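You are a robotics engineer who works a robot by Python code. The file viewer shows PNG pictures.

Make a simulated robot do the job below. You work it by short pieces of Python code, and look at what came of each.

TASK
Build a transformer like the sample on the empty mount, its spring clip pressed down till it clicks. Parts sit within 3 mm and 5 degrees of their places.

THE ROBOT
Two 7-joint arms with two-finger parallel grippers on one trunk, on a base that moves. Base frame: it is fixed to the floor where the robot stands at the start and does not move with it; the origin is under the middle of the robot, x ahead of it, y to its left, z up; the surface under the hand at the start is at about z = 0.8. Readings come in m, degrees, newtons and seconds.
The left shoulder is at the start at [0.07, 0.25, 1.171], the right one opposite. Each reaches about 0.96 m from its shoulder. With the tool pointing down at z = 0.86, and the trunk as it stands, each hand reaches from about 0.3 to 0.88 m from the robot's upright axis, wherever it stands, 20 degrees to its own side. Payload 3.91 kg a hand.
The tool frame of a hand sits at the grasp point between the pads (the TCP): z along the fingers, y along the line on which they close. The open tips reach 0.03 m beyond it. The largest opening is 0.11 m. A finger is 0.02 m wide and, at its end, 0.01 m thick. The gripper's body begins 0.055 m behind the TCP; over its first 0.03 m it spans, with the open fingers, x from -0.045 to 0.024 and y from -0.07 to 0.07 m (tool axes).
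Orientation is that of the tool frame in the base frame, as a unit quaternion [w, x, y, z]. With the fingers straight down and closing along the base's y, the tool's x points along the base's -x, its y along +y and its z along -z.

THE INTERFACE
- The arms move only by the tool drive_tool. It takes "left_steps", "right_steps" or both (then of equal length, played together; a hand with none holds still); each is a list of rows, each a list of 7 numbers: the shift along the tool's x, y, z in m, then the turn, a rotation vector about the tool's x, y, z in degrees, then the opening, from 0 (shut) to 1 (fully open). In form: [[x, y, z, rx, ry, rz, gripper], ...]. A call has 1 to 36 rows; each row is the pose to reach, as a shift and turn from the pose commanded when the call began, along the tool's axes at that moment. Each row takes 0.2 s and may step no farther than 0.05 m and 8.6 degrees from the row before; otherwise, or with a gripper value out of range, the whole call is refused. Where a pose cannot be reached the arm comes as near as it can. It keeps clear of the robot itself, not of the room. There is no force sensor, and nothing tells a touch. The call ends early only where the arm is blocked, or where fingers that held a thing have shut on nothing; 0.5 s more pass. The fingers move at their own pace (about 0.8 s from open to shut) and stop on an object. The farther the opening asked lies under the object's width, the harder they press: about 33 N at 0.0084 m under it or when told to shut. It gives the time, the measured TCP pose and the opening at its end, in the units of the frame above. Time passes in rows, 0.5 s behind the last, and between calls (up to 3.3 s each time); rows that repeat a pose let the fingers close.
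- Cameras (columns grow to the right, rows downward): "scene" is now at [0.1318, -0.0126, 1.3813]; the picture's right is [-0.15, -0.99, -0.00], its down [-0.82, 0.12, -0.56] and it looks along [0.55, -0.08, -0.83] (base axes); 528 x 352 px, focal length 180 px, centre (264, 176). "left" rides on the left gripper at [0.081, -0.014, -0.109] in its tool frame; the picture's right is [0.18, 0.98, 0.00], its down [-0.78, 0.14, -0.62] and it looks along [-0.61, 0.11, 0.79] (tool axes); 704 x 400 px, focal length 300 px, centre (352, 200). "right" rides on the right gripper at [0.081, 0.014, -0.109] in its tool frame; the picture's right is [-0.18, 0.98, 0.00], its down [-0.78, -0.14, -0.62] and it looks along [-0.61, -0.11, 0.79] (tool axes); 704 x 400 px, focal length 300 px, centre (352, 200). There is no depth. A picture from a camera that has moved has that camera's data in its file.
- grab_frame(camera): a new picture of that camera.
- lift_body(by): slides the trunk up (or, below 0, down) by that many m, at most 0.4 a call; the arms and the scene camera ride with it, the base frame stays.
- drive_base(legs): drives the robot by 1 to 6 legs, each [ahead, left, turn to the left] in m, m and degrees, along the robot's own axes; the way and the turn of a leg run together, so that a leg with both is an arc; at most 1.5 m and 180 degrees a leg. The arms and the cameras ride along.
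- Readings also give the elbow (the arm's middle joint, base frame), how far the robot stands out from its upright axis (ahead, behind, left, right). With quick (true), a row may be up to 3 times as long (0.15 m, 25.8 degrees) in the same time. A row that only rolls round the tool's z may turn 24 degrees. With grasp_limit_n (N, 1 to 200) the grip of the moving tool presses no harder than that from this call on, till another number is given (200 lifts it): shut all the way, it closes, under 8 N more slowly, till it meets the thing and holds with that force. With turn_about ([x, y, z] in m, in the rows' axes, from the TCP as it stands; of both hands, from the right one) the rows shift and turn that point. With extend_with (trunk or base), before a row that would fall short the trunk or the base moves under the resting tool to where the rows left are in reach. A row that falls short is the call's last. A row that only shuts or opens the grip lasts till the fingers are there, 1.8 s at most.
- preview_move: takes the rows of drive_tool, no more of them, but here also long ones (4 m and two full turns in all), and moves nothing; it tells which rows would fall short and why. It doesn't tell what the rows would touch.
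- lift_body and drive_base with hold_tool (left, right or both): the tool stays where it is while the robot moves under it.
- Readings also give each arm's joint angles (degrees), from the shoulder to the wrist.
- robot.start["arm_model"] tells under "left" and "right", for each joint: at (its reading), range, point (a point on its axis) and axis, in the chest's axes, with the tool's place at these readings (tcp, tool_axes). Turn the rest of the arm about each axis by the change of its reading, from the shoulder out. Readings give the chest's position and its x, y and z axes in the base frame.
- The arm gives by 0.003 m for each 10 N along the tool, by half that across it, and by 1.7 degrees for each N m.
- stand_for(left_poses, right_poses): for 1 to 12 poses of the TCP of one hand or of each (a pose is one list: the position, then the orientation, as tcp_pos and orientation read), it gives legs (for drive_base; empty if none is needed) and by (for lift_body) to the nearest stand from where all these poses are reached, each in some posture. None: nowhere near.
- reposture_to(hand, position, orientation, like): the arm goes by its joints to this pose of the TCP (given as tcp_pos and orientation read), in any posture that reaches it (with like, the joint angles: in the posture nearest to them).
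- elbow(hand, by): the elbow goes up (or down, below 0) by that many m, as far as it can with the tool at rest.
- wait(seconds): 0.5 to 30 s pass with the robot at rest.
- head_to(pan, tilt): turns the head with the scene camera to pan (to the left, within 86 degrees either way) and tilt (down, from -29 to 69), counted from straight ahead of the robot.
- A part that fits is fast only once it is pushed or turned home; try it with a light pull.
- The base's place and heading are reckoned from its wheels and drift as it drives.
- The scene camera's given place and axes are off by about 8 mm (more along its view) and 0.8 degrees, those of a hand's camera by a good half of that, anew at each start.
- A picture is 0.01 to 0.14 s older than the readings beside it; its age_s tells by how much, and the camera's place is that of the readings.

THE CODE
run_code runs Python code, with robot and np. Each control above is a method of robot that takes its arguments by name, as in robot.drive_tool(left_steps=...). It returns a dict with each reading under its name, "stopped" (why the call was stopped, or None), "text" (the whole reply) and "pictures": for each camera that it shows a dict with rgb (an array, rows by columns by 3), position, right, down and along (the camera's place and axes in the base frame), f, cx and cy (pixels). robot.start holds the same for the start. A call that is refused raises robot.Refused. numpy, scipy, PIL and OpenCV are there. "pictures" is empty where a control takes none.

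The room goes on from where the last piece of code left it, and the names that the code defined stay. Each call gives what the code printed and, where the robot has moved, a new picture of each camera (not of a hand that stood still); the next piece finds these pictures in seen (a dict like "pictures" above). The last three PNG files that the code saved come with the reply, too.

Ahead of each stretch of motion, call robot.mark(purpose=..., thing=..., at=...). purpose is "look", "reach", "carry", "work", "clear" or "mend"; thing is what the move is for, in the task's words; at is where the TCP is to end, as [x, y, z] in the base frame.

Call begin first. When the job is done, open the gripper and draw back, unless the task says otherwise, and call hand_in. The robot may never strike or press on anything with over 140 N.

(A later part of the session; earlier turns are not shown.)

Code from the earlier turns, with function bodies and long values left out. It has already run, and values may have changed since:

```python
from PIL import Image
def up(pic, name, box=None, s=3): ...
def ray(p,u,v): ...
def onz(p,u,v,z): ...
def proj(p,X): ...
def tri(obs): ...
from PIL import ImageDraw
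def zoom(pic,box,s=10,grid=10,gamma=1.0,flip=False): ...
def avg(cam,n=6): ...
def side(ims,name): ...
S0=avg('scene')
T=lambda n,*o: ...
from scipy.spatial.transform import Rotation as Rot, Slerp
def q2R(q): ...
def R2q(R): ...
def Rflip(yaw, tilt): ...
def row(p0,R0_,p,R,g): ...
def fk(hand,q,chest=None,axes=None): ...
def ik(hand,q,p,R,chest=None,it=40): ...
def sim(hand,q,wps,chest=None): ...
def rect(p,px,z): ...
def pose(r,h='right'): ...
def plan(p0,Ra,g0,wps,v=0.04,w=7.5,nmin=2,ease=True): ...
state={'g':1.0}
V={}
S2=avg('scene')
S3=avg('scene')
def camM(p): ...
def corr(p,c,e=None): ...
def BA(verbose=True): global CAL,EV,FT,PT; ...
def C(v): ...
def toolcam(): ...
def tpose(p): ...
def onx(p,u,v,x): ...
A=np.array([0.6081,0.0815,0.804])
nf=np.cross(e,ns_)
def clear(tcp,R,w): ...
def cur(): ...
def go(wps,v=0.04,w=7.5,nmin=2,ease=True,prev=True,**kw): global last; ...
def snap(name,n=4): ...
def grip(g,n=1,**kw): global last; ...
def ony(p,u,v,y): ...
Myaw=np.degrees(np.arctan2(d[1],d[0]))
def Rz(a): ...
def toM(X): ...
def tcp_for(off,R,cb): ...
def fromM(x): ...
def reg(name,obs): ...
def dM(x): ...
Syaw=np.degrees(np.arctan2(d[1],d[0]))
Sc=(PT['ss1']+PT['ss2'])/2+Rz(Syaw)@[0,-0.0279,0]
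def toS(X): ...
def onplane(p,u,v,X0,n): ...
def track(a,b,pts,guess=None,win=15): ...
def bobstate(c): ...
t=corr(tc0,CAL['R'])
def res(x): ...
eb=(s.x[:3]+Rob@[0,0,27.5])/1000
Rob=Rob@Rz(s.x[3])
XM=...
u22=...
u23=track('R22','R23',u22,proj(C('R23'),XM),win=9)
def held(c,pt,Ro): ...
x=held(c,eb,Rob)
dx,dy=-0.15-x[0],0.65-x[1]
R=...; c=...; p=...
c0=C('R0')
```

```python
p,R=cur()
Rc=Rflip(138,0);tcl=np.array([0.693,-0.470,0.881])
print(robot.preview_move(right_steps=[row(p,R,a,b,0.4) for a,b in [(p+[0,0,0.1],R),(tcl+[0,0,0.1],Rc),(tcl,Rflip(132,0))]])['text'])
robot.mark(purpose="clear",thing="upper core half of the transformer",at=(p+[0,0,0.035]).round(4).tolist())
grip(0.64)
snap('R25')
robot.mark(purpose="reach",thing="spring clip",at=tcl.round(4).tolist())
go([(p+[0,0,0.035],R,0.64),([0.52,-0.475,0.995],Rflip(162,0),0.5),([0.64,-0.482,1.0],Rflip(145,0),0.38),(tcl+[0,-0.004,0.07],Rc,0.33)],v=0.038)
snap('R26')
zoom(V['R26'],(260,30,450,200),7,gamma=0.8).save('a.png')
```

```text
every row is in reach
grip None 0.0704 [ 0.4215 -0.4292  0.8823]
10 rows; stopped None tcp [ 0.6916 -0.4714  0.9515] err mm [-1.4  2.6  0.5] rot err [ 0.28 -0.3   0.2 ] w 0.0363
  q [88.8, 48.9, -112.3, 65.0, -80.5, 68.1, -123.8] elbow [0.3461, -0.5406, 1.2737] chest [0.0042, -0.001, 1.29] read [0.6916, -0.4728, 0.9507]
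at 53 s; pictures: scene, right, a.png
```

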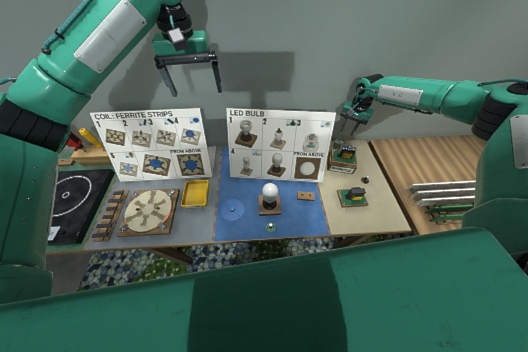

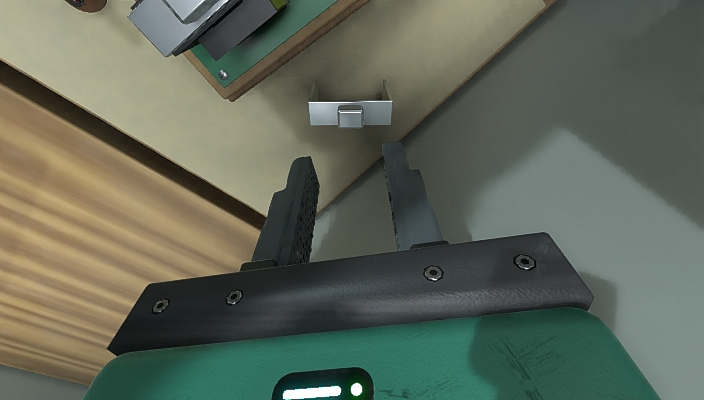

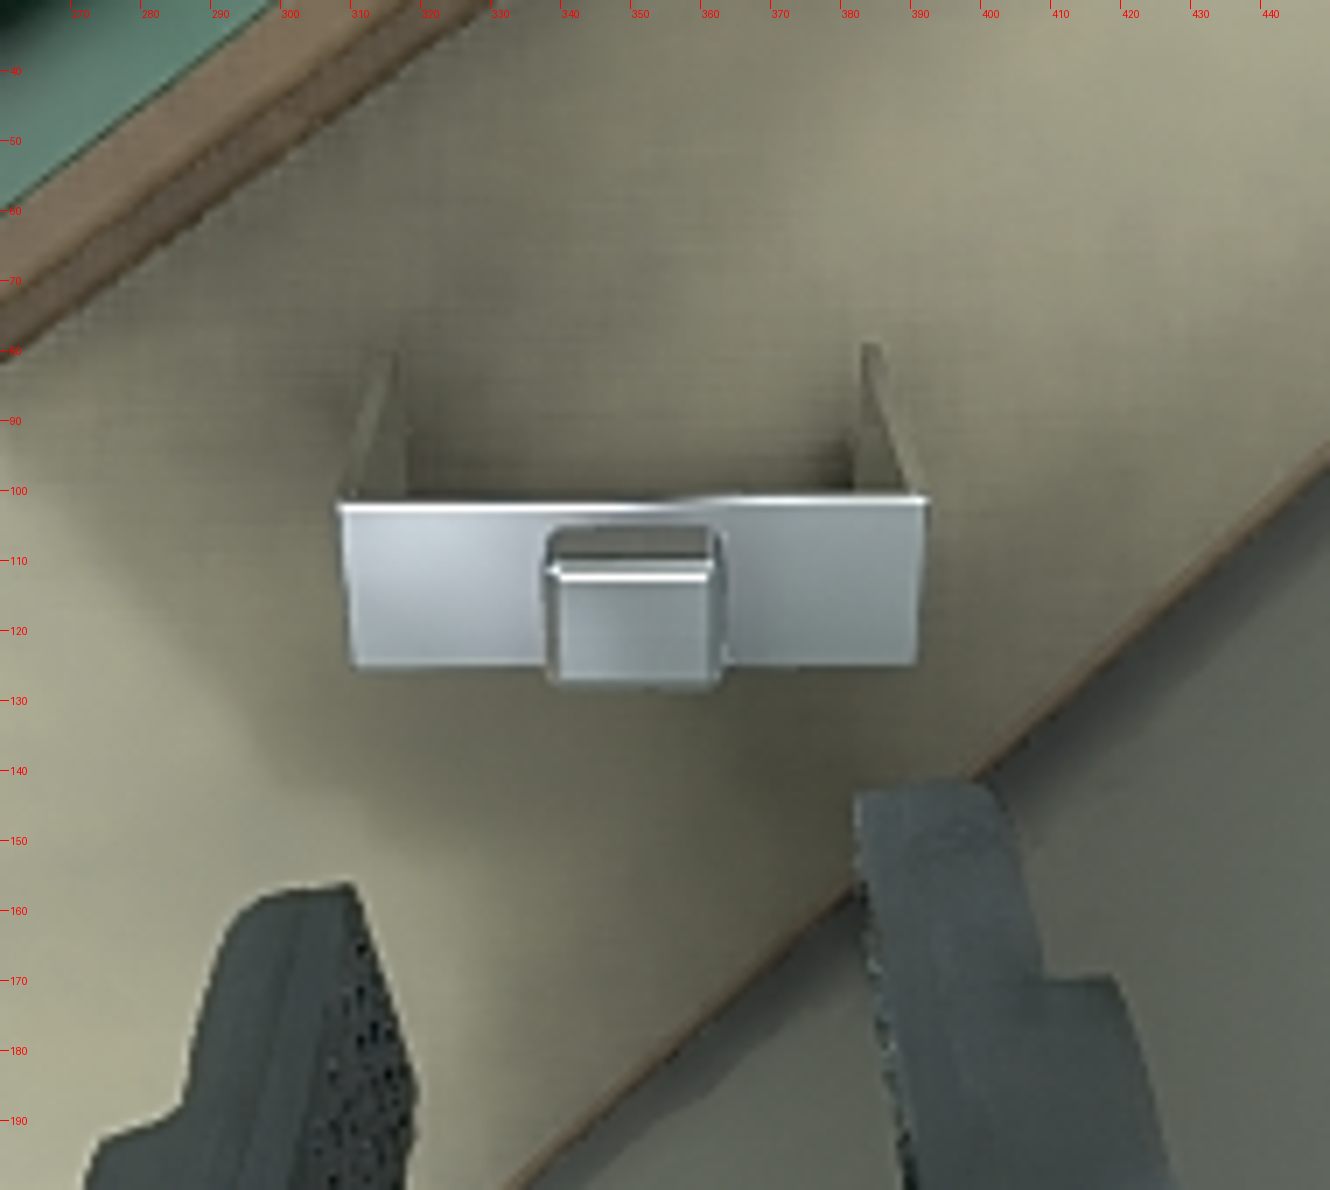

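```python
c=C('R26')
def fromS(x): return Sc+Rz(Syaw)@(np.array(x)/1000)
print('sample back screw',proj(c,fromS([-41.8,-27.9,0.6])))
print(tri([(c,392.7,101.2),(C('R0'),312.5,258.7)]),tri([(c,350.4,119.5),(C('R0'),292.8,259)]),tri([(c,385.7,79),(C('R0'),314.7,236.7)]))
for z in (0.846,0.85): cc=rect(c,[(308.2,102.3),(392.7,100.9),(390.8,124.7),(310.3,125.1)],z);print(cc[:2])
print('feet',onz(c,314.3,80.3,0.8),onz(c,385.7,79,0.8),onz(c,316.8,80.3,0.8),onz(c,383,79,0.8))
for z in (0.856,0.86): rect(c,[(337.6,110.5),(363.5,110.3),(363,128),(338,128)],z)
V['S5']=avg('scene',8);cs=C('S5')
im=zoom(V['S5'],(315,60,415,180),10,gamma=0.7);d=ImageDraw.Draw(im)
for X in [c['position'],tpose(V['R26'])[0],np.array([0.672,-0.367,1.06])]:
    u,v=proj(cs,X);d.ellipse([(u-315)*10-4,(v-60)*10-4,(u-315)*10+4,(v-60)*10+4],fill=(255,0,0))
im.save('a.png')
nC=np.array([0.224,0.975,0]);print((c['position']-[0.702,-0.37,0])@nC)
zoom(V['R26'],(110,0,310,110),7,gamma=0.7).save('b.png')
```

```text
sample back screw [224.6868  73.1591]
(array([ 0.7122, -0.4458,  0.847 ]), [array([ 0.6, -0.5]), array([-0.4, -0. ])]) (array([ 0.693 , -0.4704,  0.8602]), [array([ 0.7, -0.6]), array([-0.4,  0.1])]) (array([ 0.7108, -0.4456,  0.799 ]), [array([-0.4,  0.3]), array([ 0.2, -0. ])])
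centre [ 0.694  -0.4721  0.846 ] len [0.0604 0.018  0.0605 0.0173] ang [  38.3  -52.2 -142.4  127.7]
[[ 0.6648 -0.4838  0.846 ]
 [ 0.7123 -0.4463  0.846 ]]
centre [ 0.693  -0.4708  0.85  ] len [0.0593 0.0177 0.0593 0.017 ] ang [  38.3  -52.2 -142.4  127.7]
[[ 0.6644 -0.4823  0.85  ]
 [ 0.7109 -0.4456  0.85  ]]
feet [ 0.6641 -0.482   0.8   ] [ 0.7106 -0.4451  0.8   ] [ 0.6657 -0.4808  0.8   ] [ 0.7088 -0.4465  0.8   ]
centre [ 0.6941 -0.4723  0.856 ] len [0.018  0.0131 0.018  0.013 ] ang [  37.8  -52.7 -142.7  127.2]
centre [ 0.693 -0.471  0.86 ] len [0.0176 0.0129 0.0177 0.0127] ang [  37.8  -52.7 -142.7  127.2]
-0.04809824447246785
at 53 s; pictures: a.png, b.png
```

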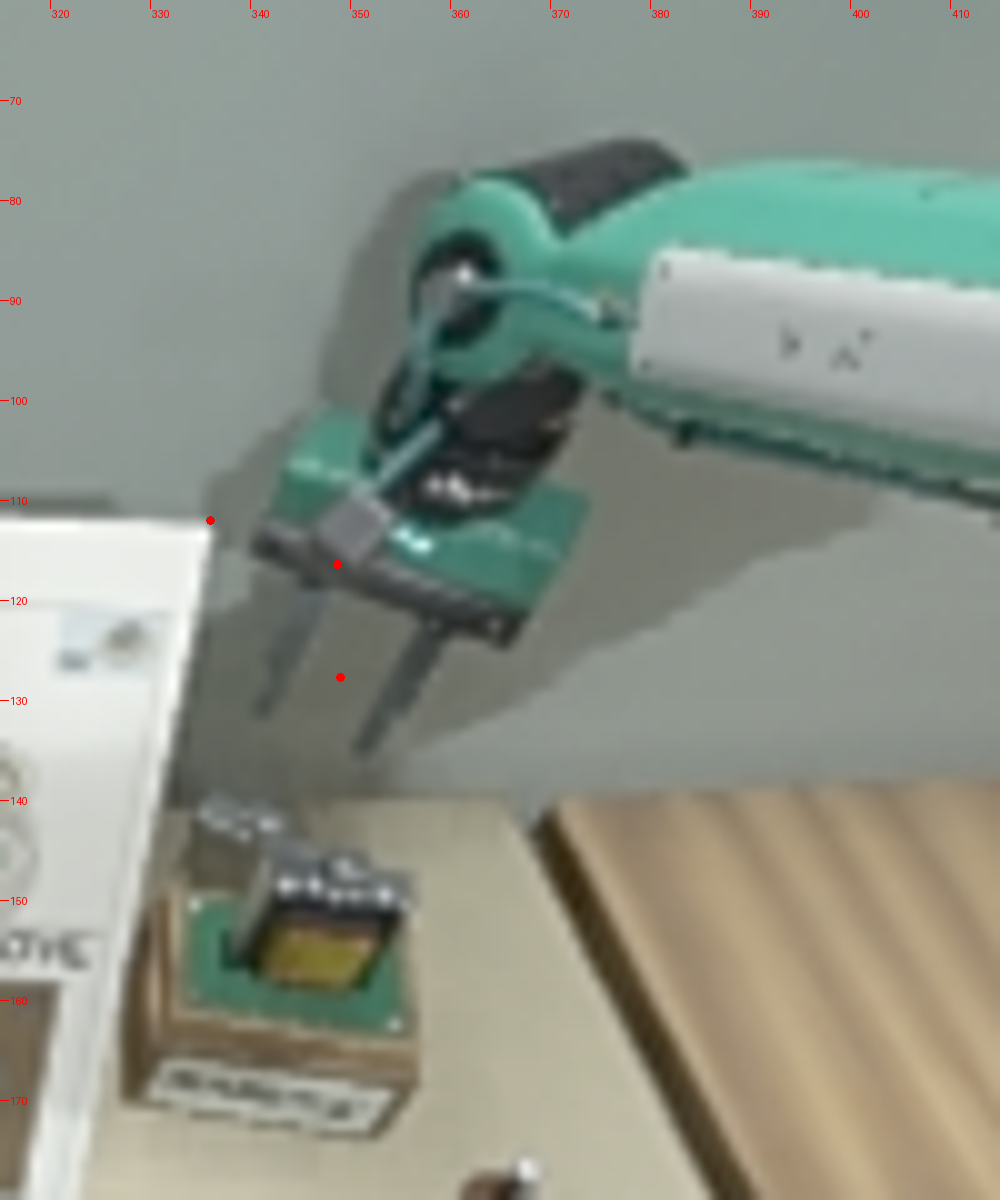

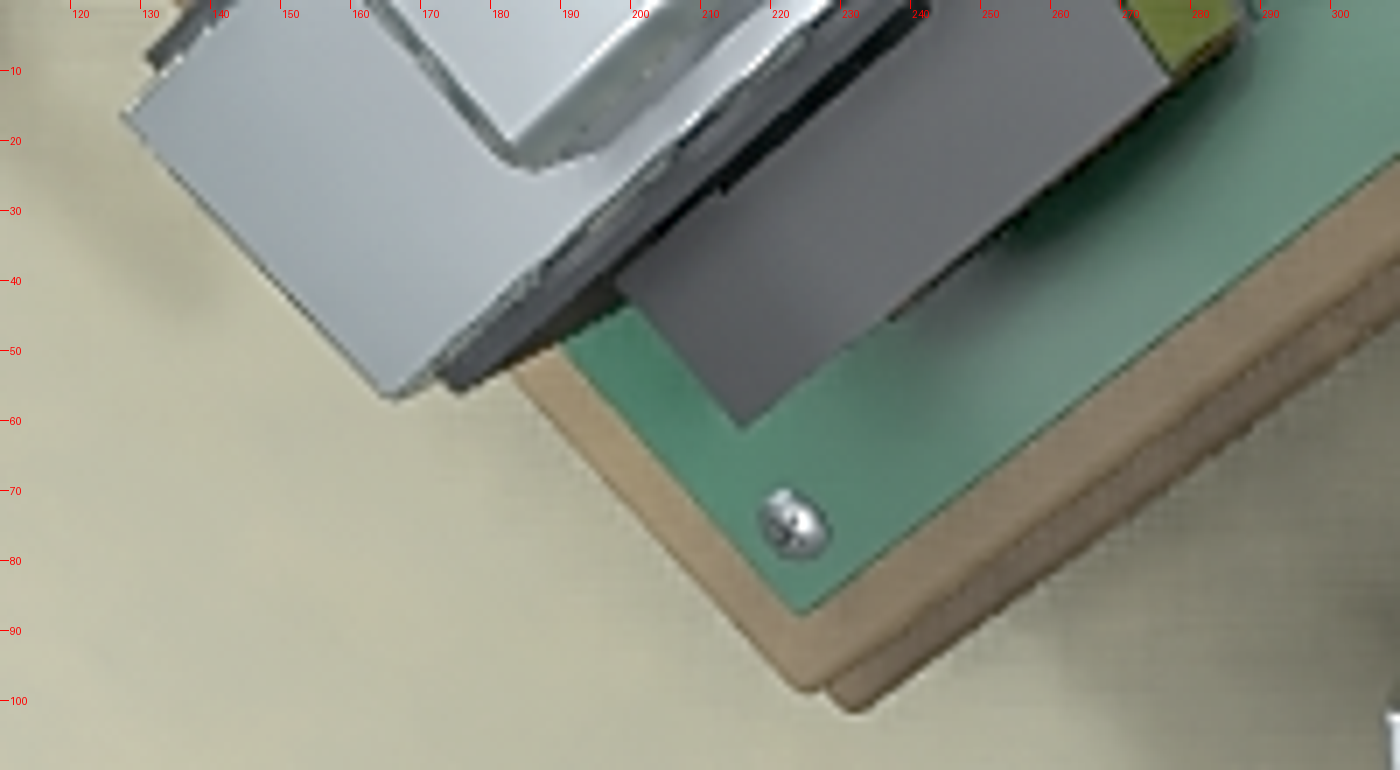

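```python
def st_(pic,box,s):
    q=dict(pic);a=pic['rgb'].astype(float);q['rgb']=((a-55)*2.2).clip(0,255).astype(np.uint8);return zoom(q,box,s)
ims=[st_(S0,(170,55,360,95),8),st_(V['S5'],(170,90,360,130),8),st_(V['S3'],(170,105,360,145),8)]
o=Image.new('RGB',(1520,960))
for i,m in enumerate(ims):o.paste(m,(0,320*i))
o.save('a.png')
side([st_(V['R26'],(380,0,704,330),3),st_(V['S5'],(340,115,400,165),12)],'b.png')
print(onz(c,400,140,0.8),onz(c,553,2,0.8),onz(c,320,212,0.8))
```

```text
[ 0.7584 -0.4787  0.8   ] [ 0.7714 -0.3308  0.8   ] [ 0.7477 -0.5984  0.8   ]
at 53 s; pictures: a.png, b.png
```

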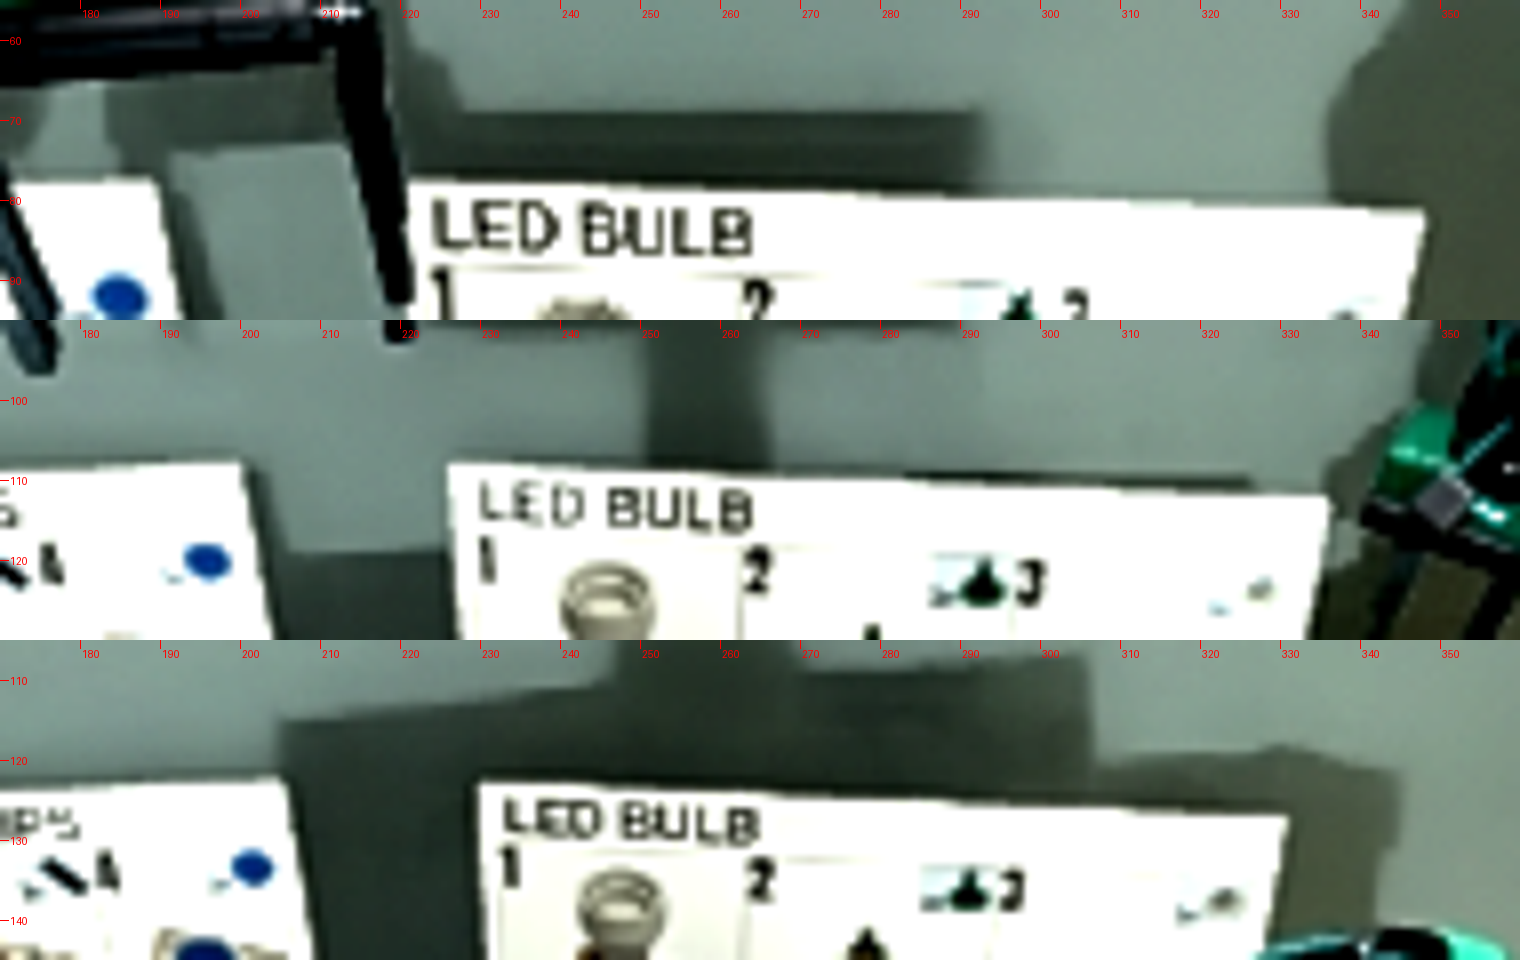

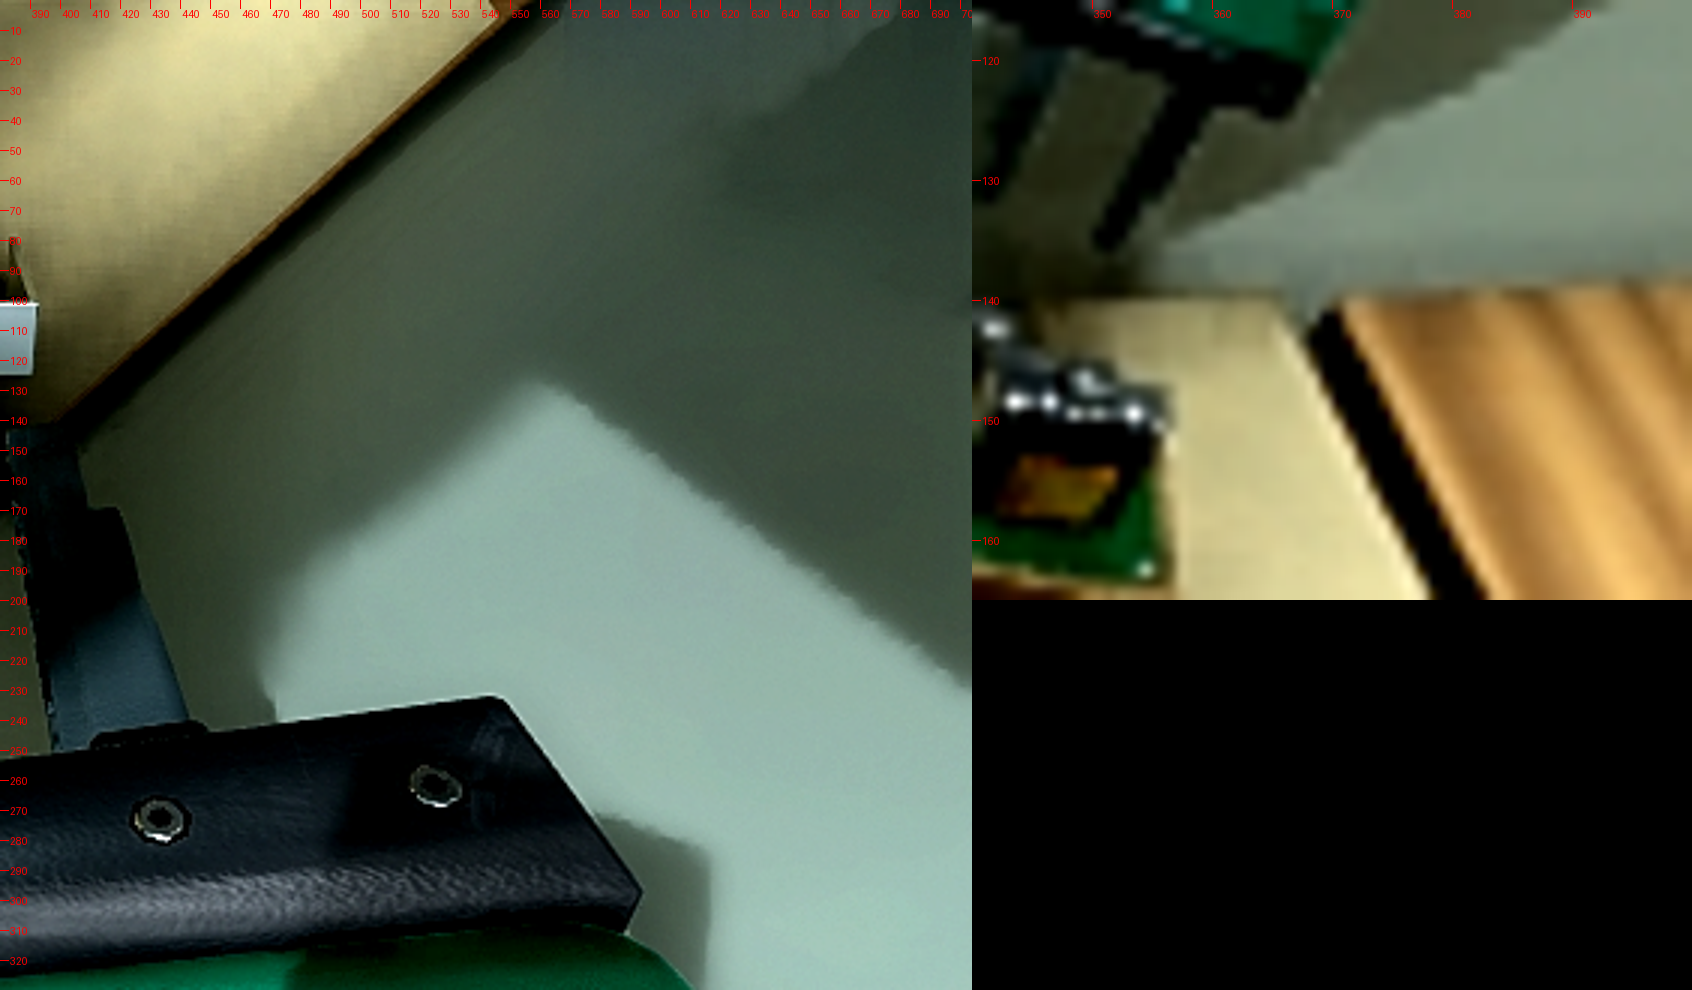

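```python
print(tri([(c,617,283),(cs,335.5,108.5)]),tri([(c,485,183),(cs,338,120)]))
for hd_ in (138,130,128):
    R_=Rflip(hd_,0);X=np.array([0.693,-0.4708,0.9])+R_@[-0.045,0.054,-0.07];print(hd_,X,'beyond table edge',X[0]-(0.7584+0.088*(X[1]+0.4787)))
```

```text
(array([ 0.7659, -0.4187,  0.9994]), [array([ 3.2, 10.6]), array([-0.4,  0.8])]) (array([ 0.7158, -0.4221,  0.9768]), [array([9.6, 4.7]), array([0.3, 0.7])])
138 [ 0.7626 -0.4608  0.97  ] beyond table edge 0.0025977028803736424
130 [ 0.7633 -0.4706  0.97  ] beyond table edge 0.004175651637839728
128 [ 0.7633 -0.473   0.97  ] beyond table edge 0.004357046337952641
at 53 s; pictures: none, as the robot has not moved
```

```python
p0_,R0_=tpose(V['R0']);s0=C('S0')
im=zoom(S0,(340,65,440,145),14,gamma=0.7);d=ImageDraw.Draw(im)
def box(d,cam,p,R,xs,ys,zs,o,s,col):
    import itertools
    P=list(itertools.product(xs,ys,zs))
    for a in P:
        for b in P:
            if sum(x!=y for x,y in zip(a,b))==1:
                u=(proj(cam,np.array([a,b])@R.T+p)-o)*s;d.line([tuple(u[0]),tuple(u[1])],fill=col)
box(d,s0,p0_,R0_,(-0.028,0.028),(-0.055,0.055),(-0.078,-0.108),np.array([340,65]),14,(255,0,0))
box(d,s0,p0_,R0_,(-0.045,0.024),(-0.054,0.054),(-0.055,-0.075),np.array([340,65]),14,(255,255,0))
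im.save('a.png')
p2_,R2_=tpose(V['R2']);im=zoom(S2,(265,110,345,195),13,gamma=0.7);d=ImageDraw.Draw(im)
box(d,C('S2'),p2_,R2_,(-0.045,0.024),(-0.054,0.054),(-0.055,-0.075),np.array([265,110]),13,(255,255,0));im.save('b.png')
```

```text
at 53 s; pictures: a.png, b.png
```

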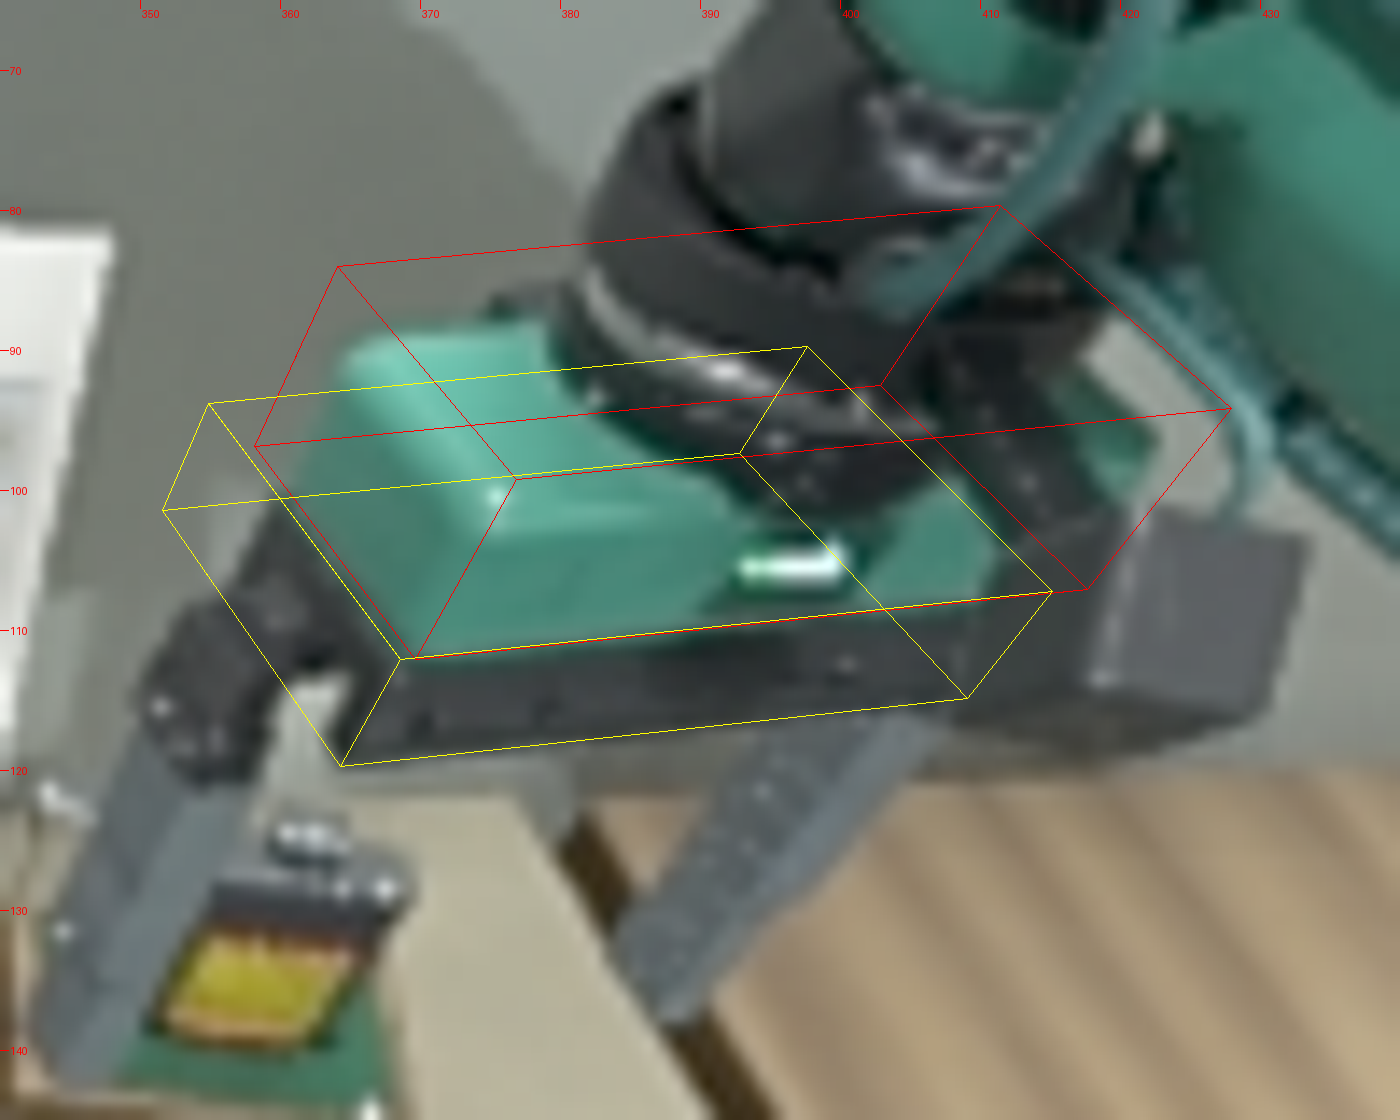

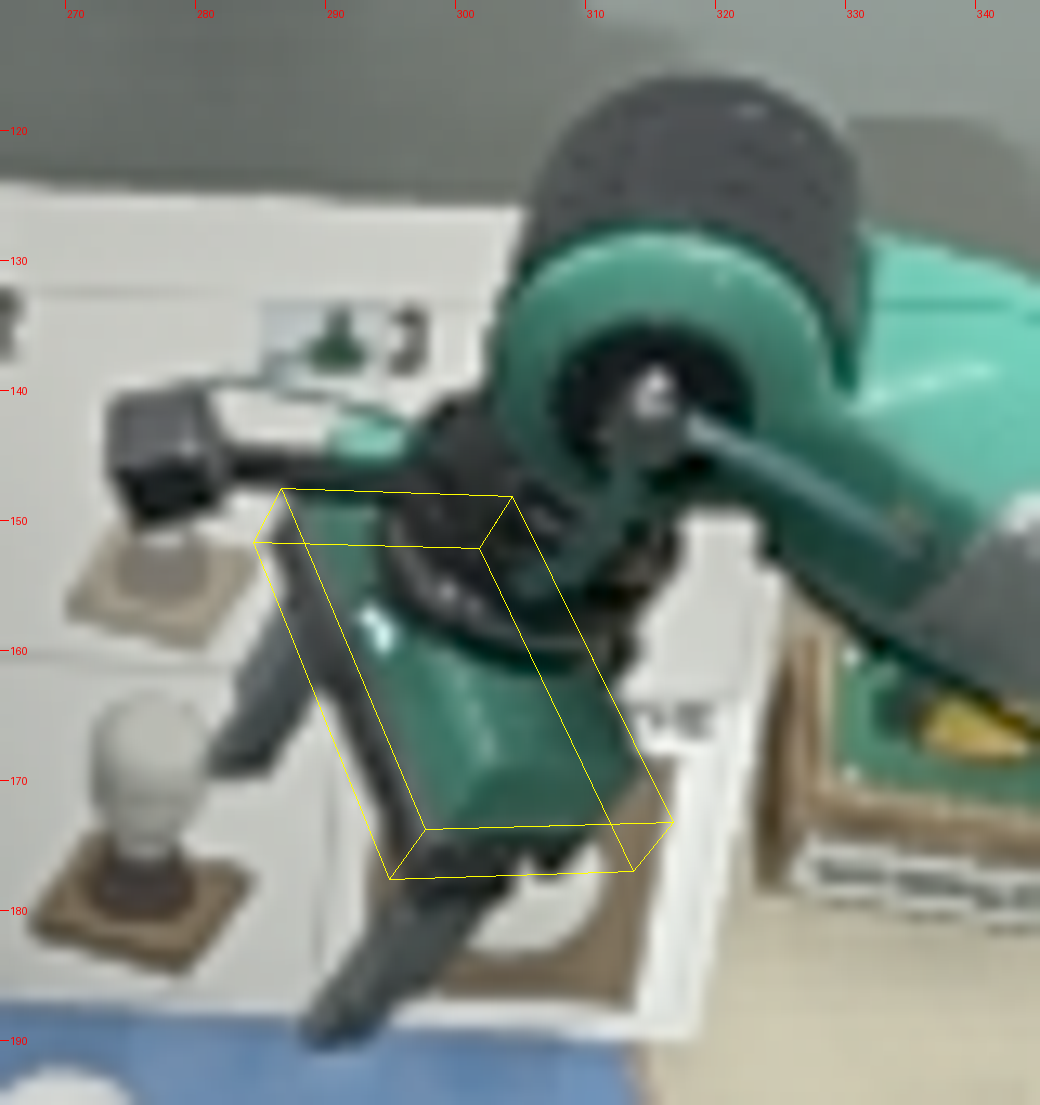

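```python
Rc=Rflip(128.3,0);tcl=np.array([0.6932,-0.471,0.8825])
robot.mark(purpose="reach",thing="spring clip",at=tcl.round(4).tolist())
go([(tcl+[0,-0.001,0.025],Rflip(129.5,0),0.31),(tcl,Rc,0.29)],v=0.018)
snap('R27')
zoom(V['R27'],(270,90,430,210),9,gamma=0.8).save('a.png')
```

```text
5 rows; stopped None tcp [ 0.6956 -0.4734  0.8839] err mm [ 2.4 -2.4  1.4] rot err [-0.3  -0.15 -0.29] w 0.0334
  q [82.3, 44.8, -113.9, 58.1, -78.9, 62.1, -116.3] elbow [0.3608, -0.5186, 1.2439] chest [0.005, -0.0011, 1.2929] read [0.6941, -0.4736, 0.8828]
at 55 s; pictures: scene, right, a.png
```

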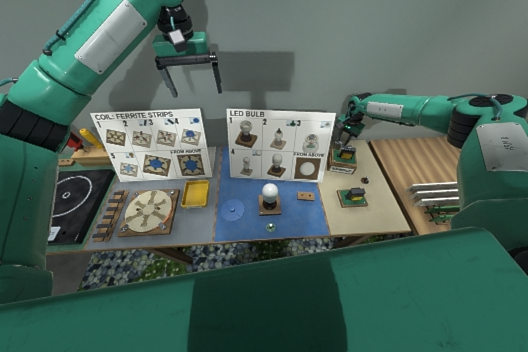

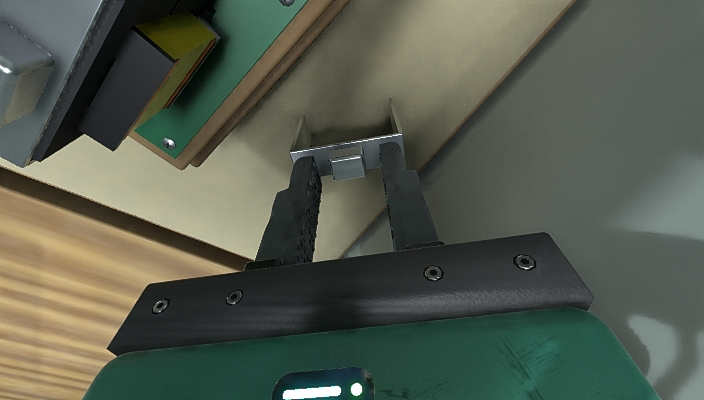

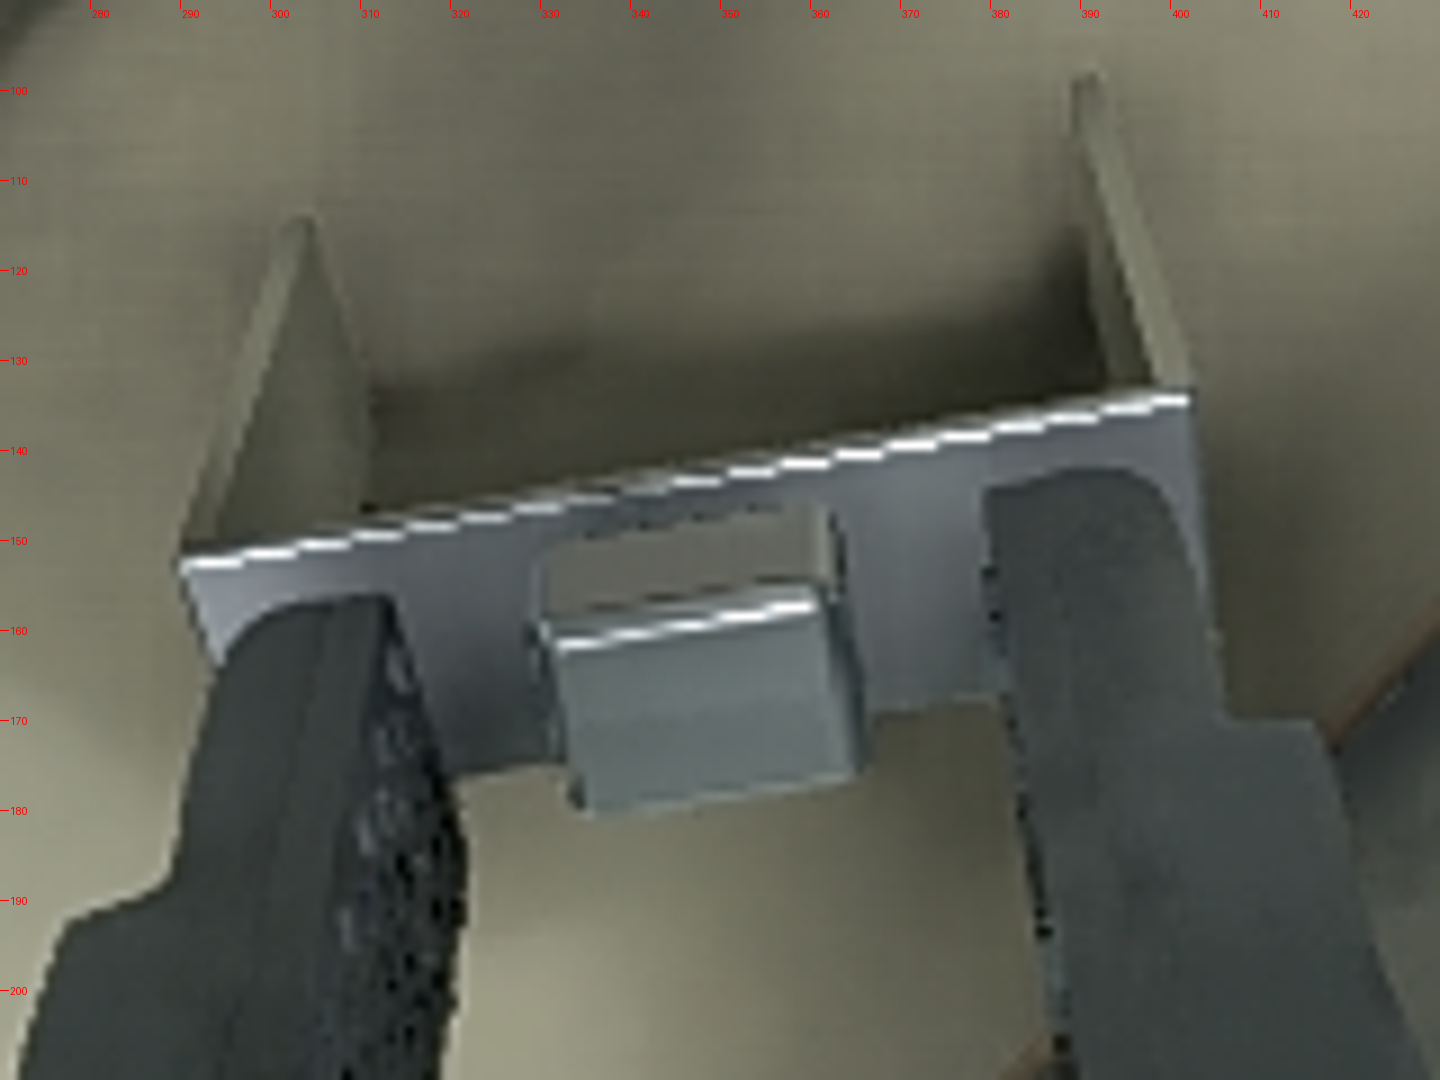

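```python
for z in (0.031,0.033,0.035,0.037):
    a=np.array([onz(t,*uv,z) for uv in [(289.7,152.7),(402.6,133.7),(320,176.3),(381,167)]])*1000;print(z,a.round(1).tolist(),np.linalg.norm(a[1]-a[0]).round(2))
for z in (0.081,0.083,0.085,0.087):
    a=np.array([onz(t,*uv,z) for uv in [(301.8,114.3),(392,97.8),(305,114),(388.8,98.5)]])*1000;print(z,a.round(1).tolist(),np.linalg.norm(a[1]-a[0]).round(2))
c26=C('R26');c27=C('R27')
print(tri([(c26,308.2,102.3),(c27,289.7,152.7)]),tri([(c26,392.7,100.9),(c27,402.6,133.7)]),tri([(c26,385.7,79),(c27,392,97.8)]),tri([(c26,223.3,74.8),(c27,169.3,143.5)]),fromS([-41.8,-27.9,0.6]))
print('sample clip end',toS(onz(c26,127,16.5,Sc[2]+0.0568)),toS(onz(c26,165.5,57,Sc[2]+0.0568)),'core corner',toS(onz(c26,175.5,56,Sc[2]+0.054)),toS(onz(c26,223.3,74.8,Sc[2]+0.0006)))
```

```text
0.031 [[12.4, -29.0, 31.0], [12.2, 29.4, 31.0], [-4.7, -17.2, 31.0], [-5.1, 16.4, 31.0]] 58.48
0.033 [[11.4, -29.7, 33.0], [11.2, 29.6, 33.0], [-6.0, -17.7, 33.0], [-6.3, 16.4, 33.0]] 59.33
0.035 [[10.4, -30.3, 35.0], [10.2, 29.8, 35.0], [-7.2, -18.2, 35.0], [-7.6, 16.4, 35.0]] 60.18
0.037 [[9.4, -31.0, 37.0], [9.2, 30.0, 37.0], [-8.5, -18.7, 37.0], [-8.8, 16.4, 37.0]] 61.02
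0.081 [[12.9, -29.0, 81.0], [12.7, 29.7, 81.0], [12.7, -26.9, 81.0], [12.6, 27.6, 81.0]] 58.69
0.083 [[12.2, -29.5, 83.0], [12.0, 29.8, 83.0], [12.0, -27.4, 83.0], [11.9, 27.8, 83.0]] 59.31
0.085 [[11.4, -30.0, 85.0], [11.2, 30.0, 85.0], [11.2, -27.8, 85.0], [11.2, 27.9, 85.0]] 59.94
0.087 [[10.7, -30.5, 87.0], [10.5, 30.1, 87.0], [10.5, -28.3, 87.0], [10.4, 28.0, 87.0]] 60.56
(array([ 0.6646, -0.4814,  0.853 ]), [array([0.5, 0.7]), array([-0.8, -0.7])]) (array([ 0.7081, -0.4435,  0.8599]), [array([0.7, 0.3]), array([-1. , -0.2])]) (array([ 0.7077, -0.443 ,  0.8132]), [array([0.7, 0.4]), array([-1. , -0.4])]) (array([ 0.6129, -0.4941,  0.8657]), [array([0.8, 1.5]), array([-1.4, -1.6])]) [ 0.6121 -0.4933  0.8632]
sample clip end [-31.6413   8.7693  56.8   ] [-31.4892  -8.8628  56.8   ] core corner [-29.1534 -10.5964  54.    ] [-43.2561 -28.1441   0.6   ]
at 55 s; pictures: none, as the robot has not moved
```

```python
last=robot.drive_tool(right_steps=[[0.0021,0,0.0038,0,0,0,0.24],[0.0021,0,0.0038,0,0,0,0.0]]);state['g']=0
print(last['stopped'],last['right_gripper_width'],cur()[0])
snap('R28')
zoom(V['R28'],(270,90,430,210),9,gamma=0.7).save('a.png')
```

```text
None 0.0167 [ 0.6953 -0.4717  0.883 ]
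at 55 s; pictures: scene, right, a.png
```

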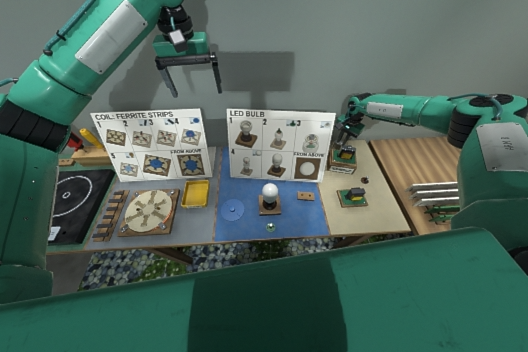

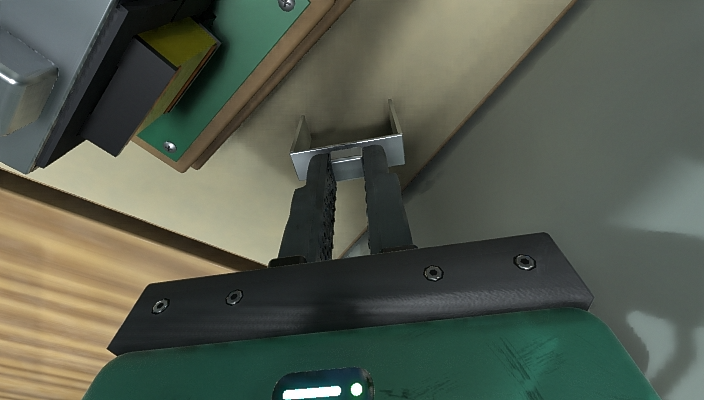

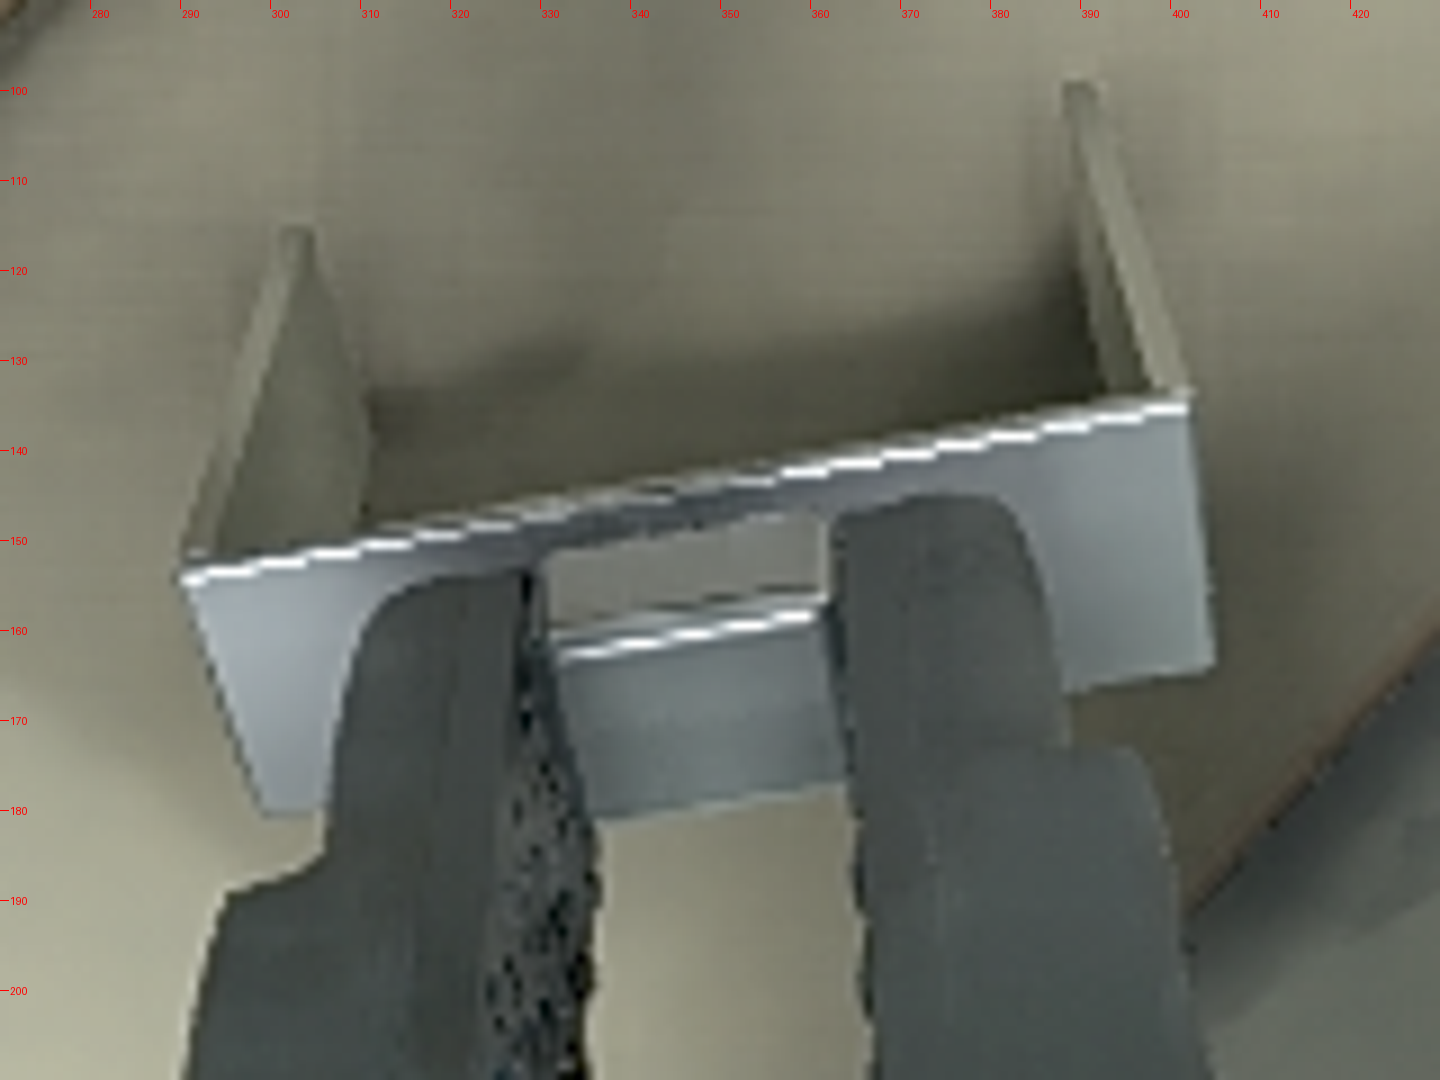

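```python
p,R=cur()
fb=np.array([0.002,-0.0001,0.084])
Rm=Rflip(Myaw+90,0)
tP=tcp_for([0,0.4,7],Rm,fb)
robot.mark(purpose="carry",thing="spring clip",at=tP.round(4).tolist())
go([(p+[-0.001,-0.002,0.06],R,0),([0.675,-0.488,1.025],Rflip(137,0),0),([0.57,-0.485,1.05],Rflip(156,0),0),(tP+[0.02,-0.008,0.10],Rm,0),(tP+[0,0,0.065],Rm,0)],v=0.036)
snap('R29')
zoom(V['R29'],(260,25,440,200),7.5,gamma=0.75).save('a.png')
```

```text
13 rows; stopped None tcp [ 0.4199 -0.4289  0.9666] err mm [-2.8 -0.3 -2.8] rot err [0.22 0.34 0.19] w 0.0167
  q [93.5, 81.8, -116.9, 121.3, -101.9, 69.8, -133.8] elbow [0.1442, -0.6451, 1.2901] chest [0.0051, -0.0018, 1.2947] read [0.4216, -0.4287, 0.9664]
at 58 s; pictures: scene, right, a.png
```

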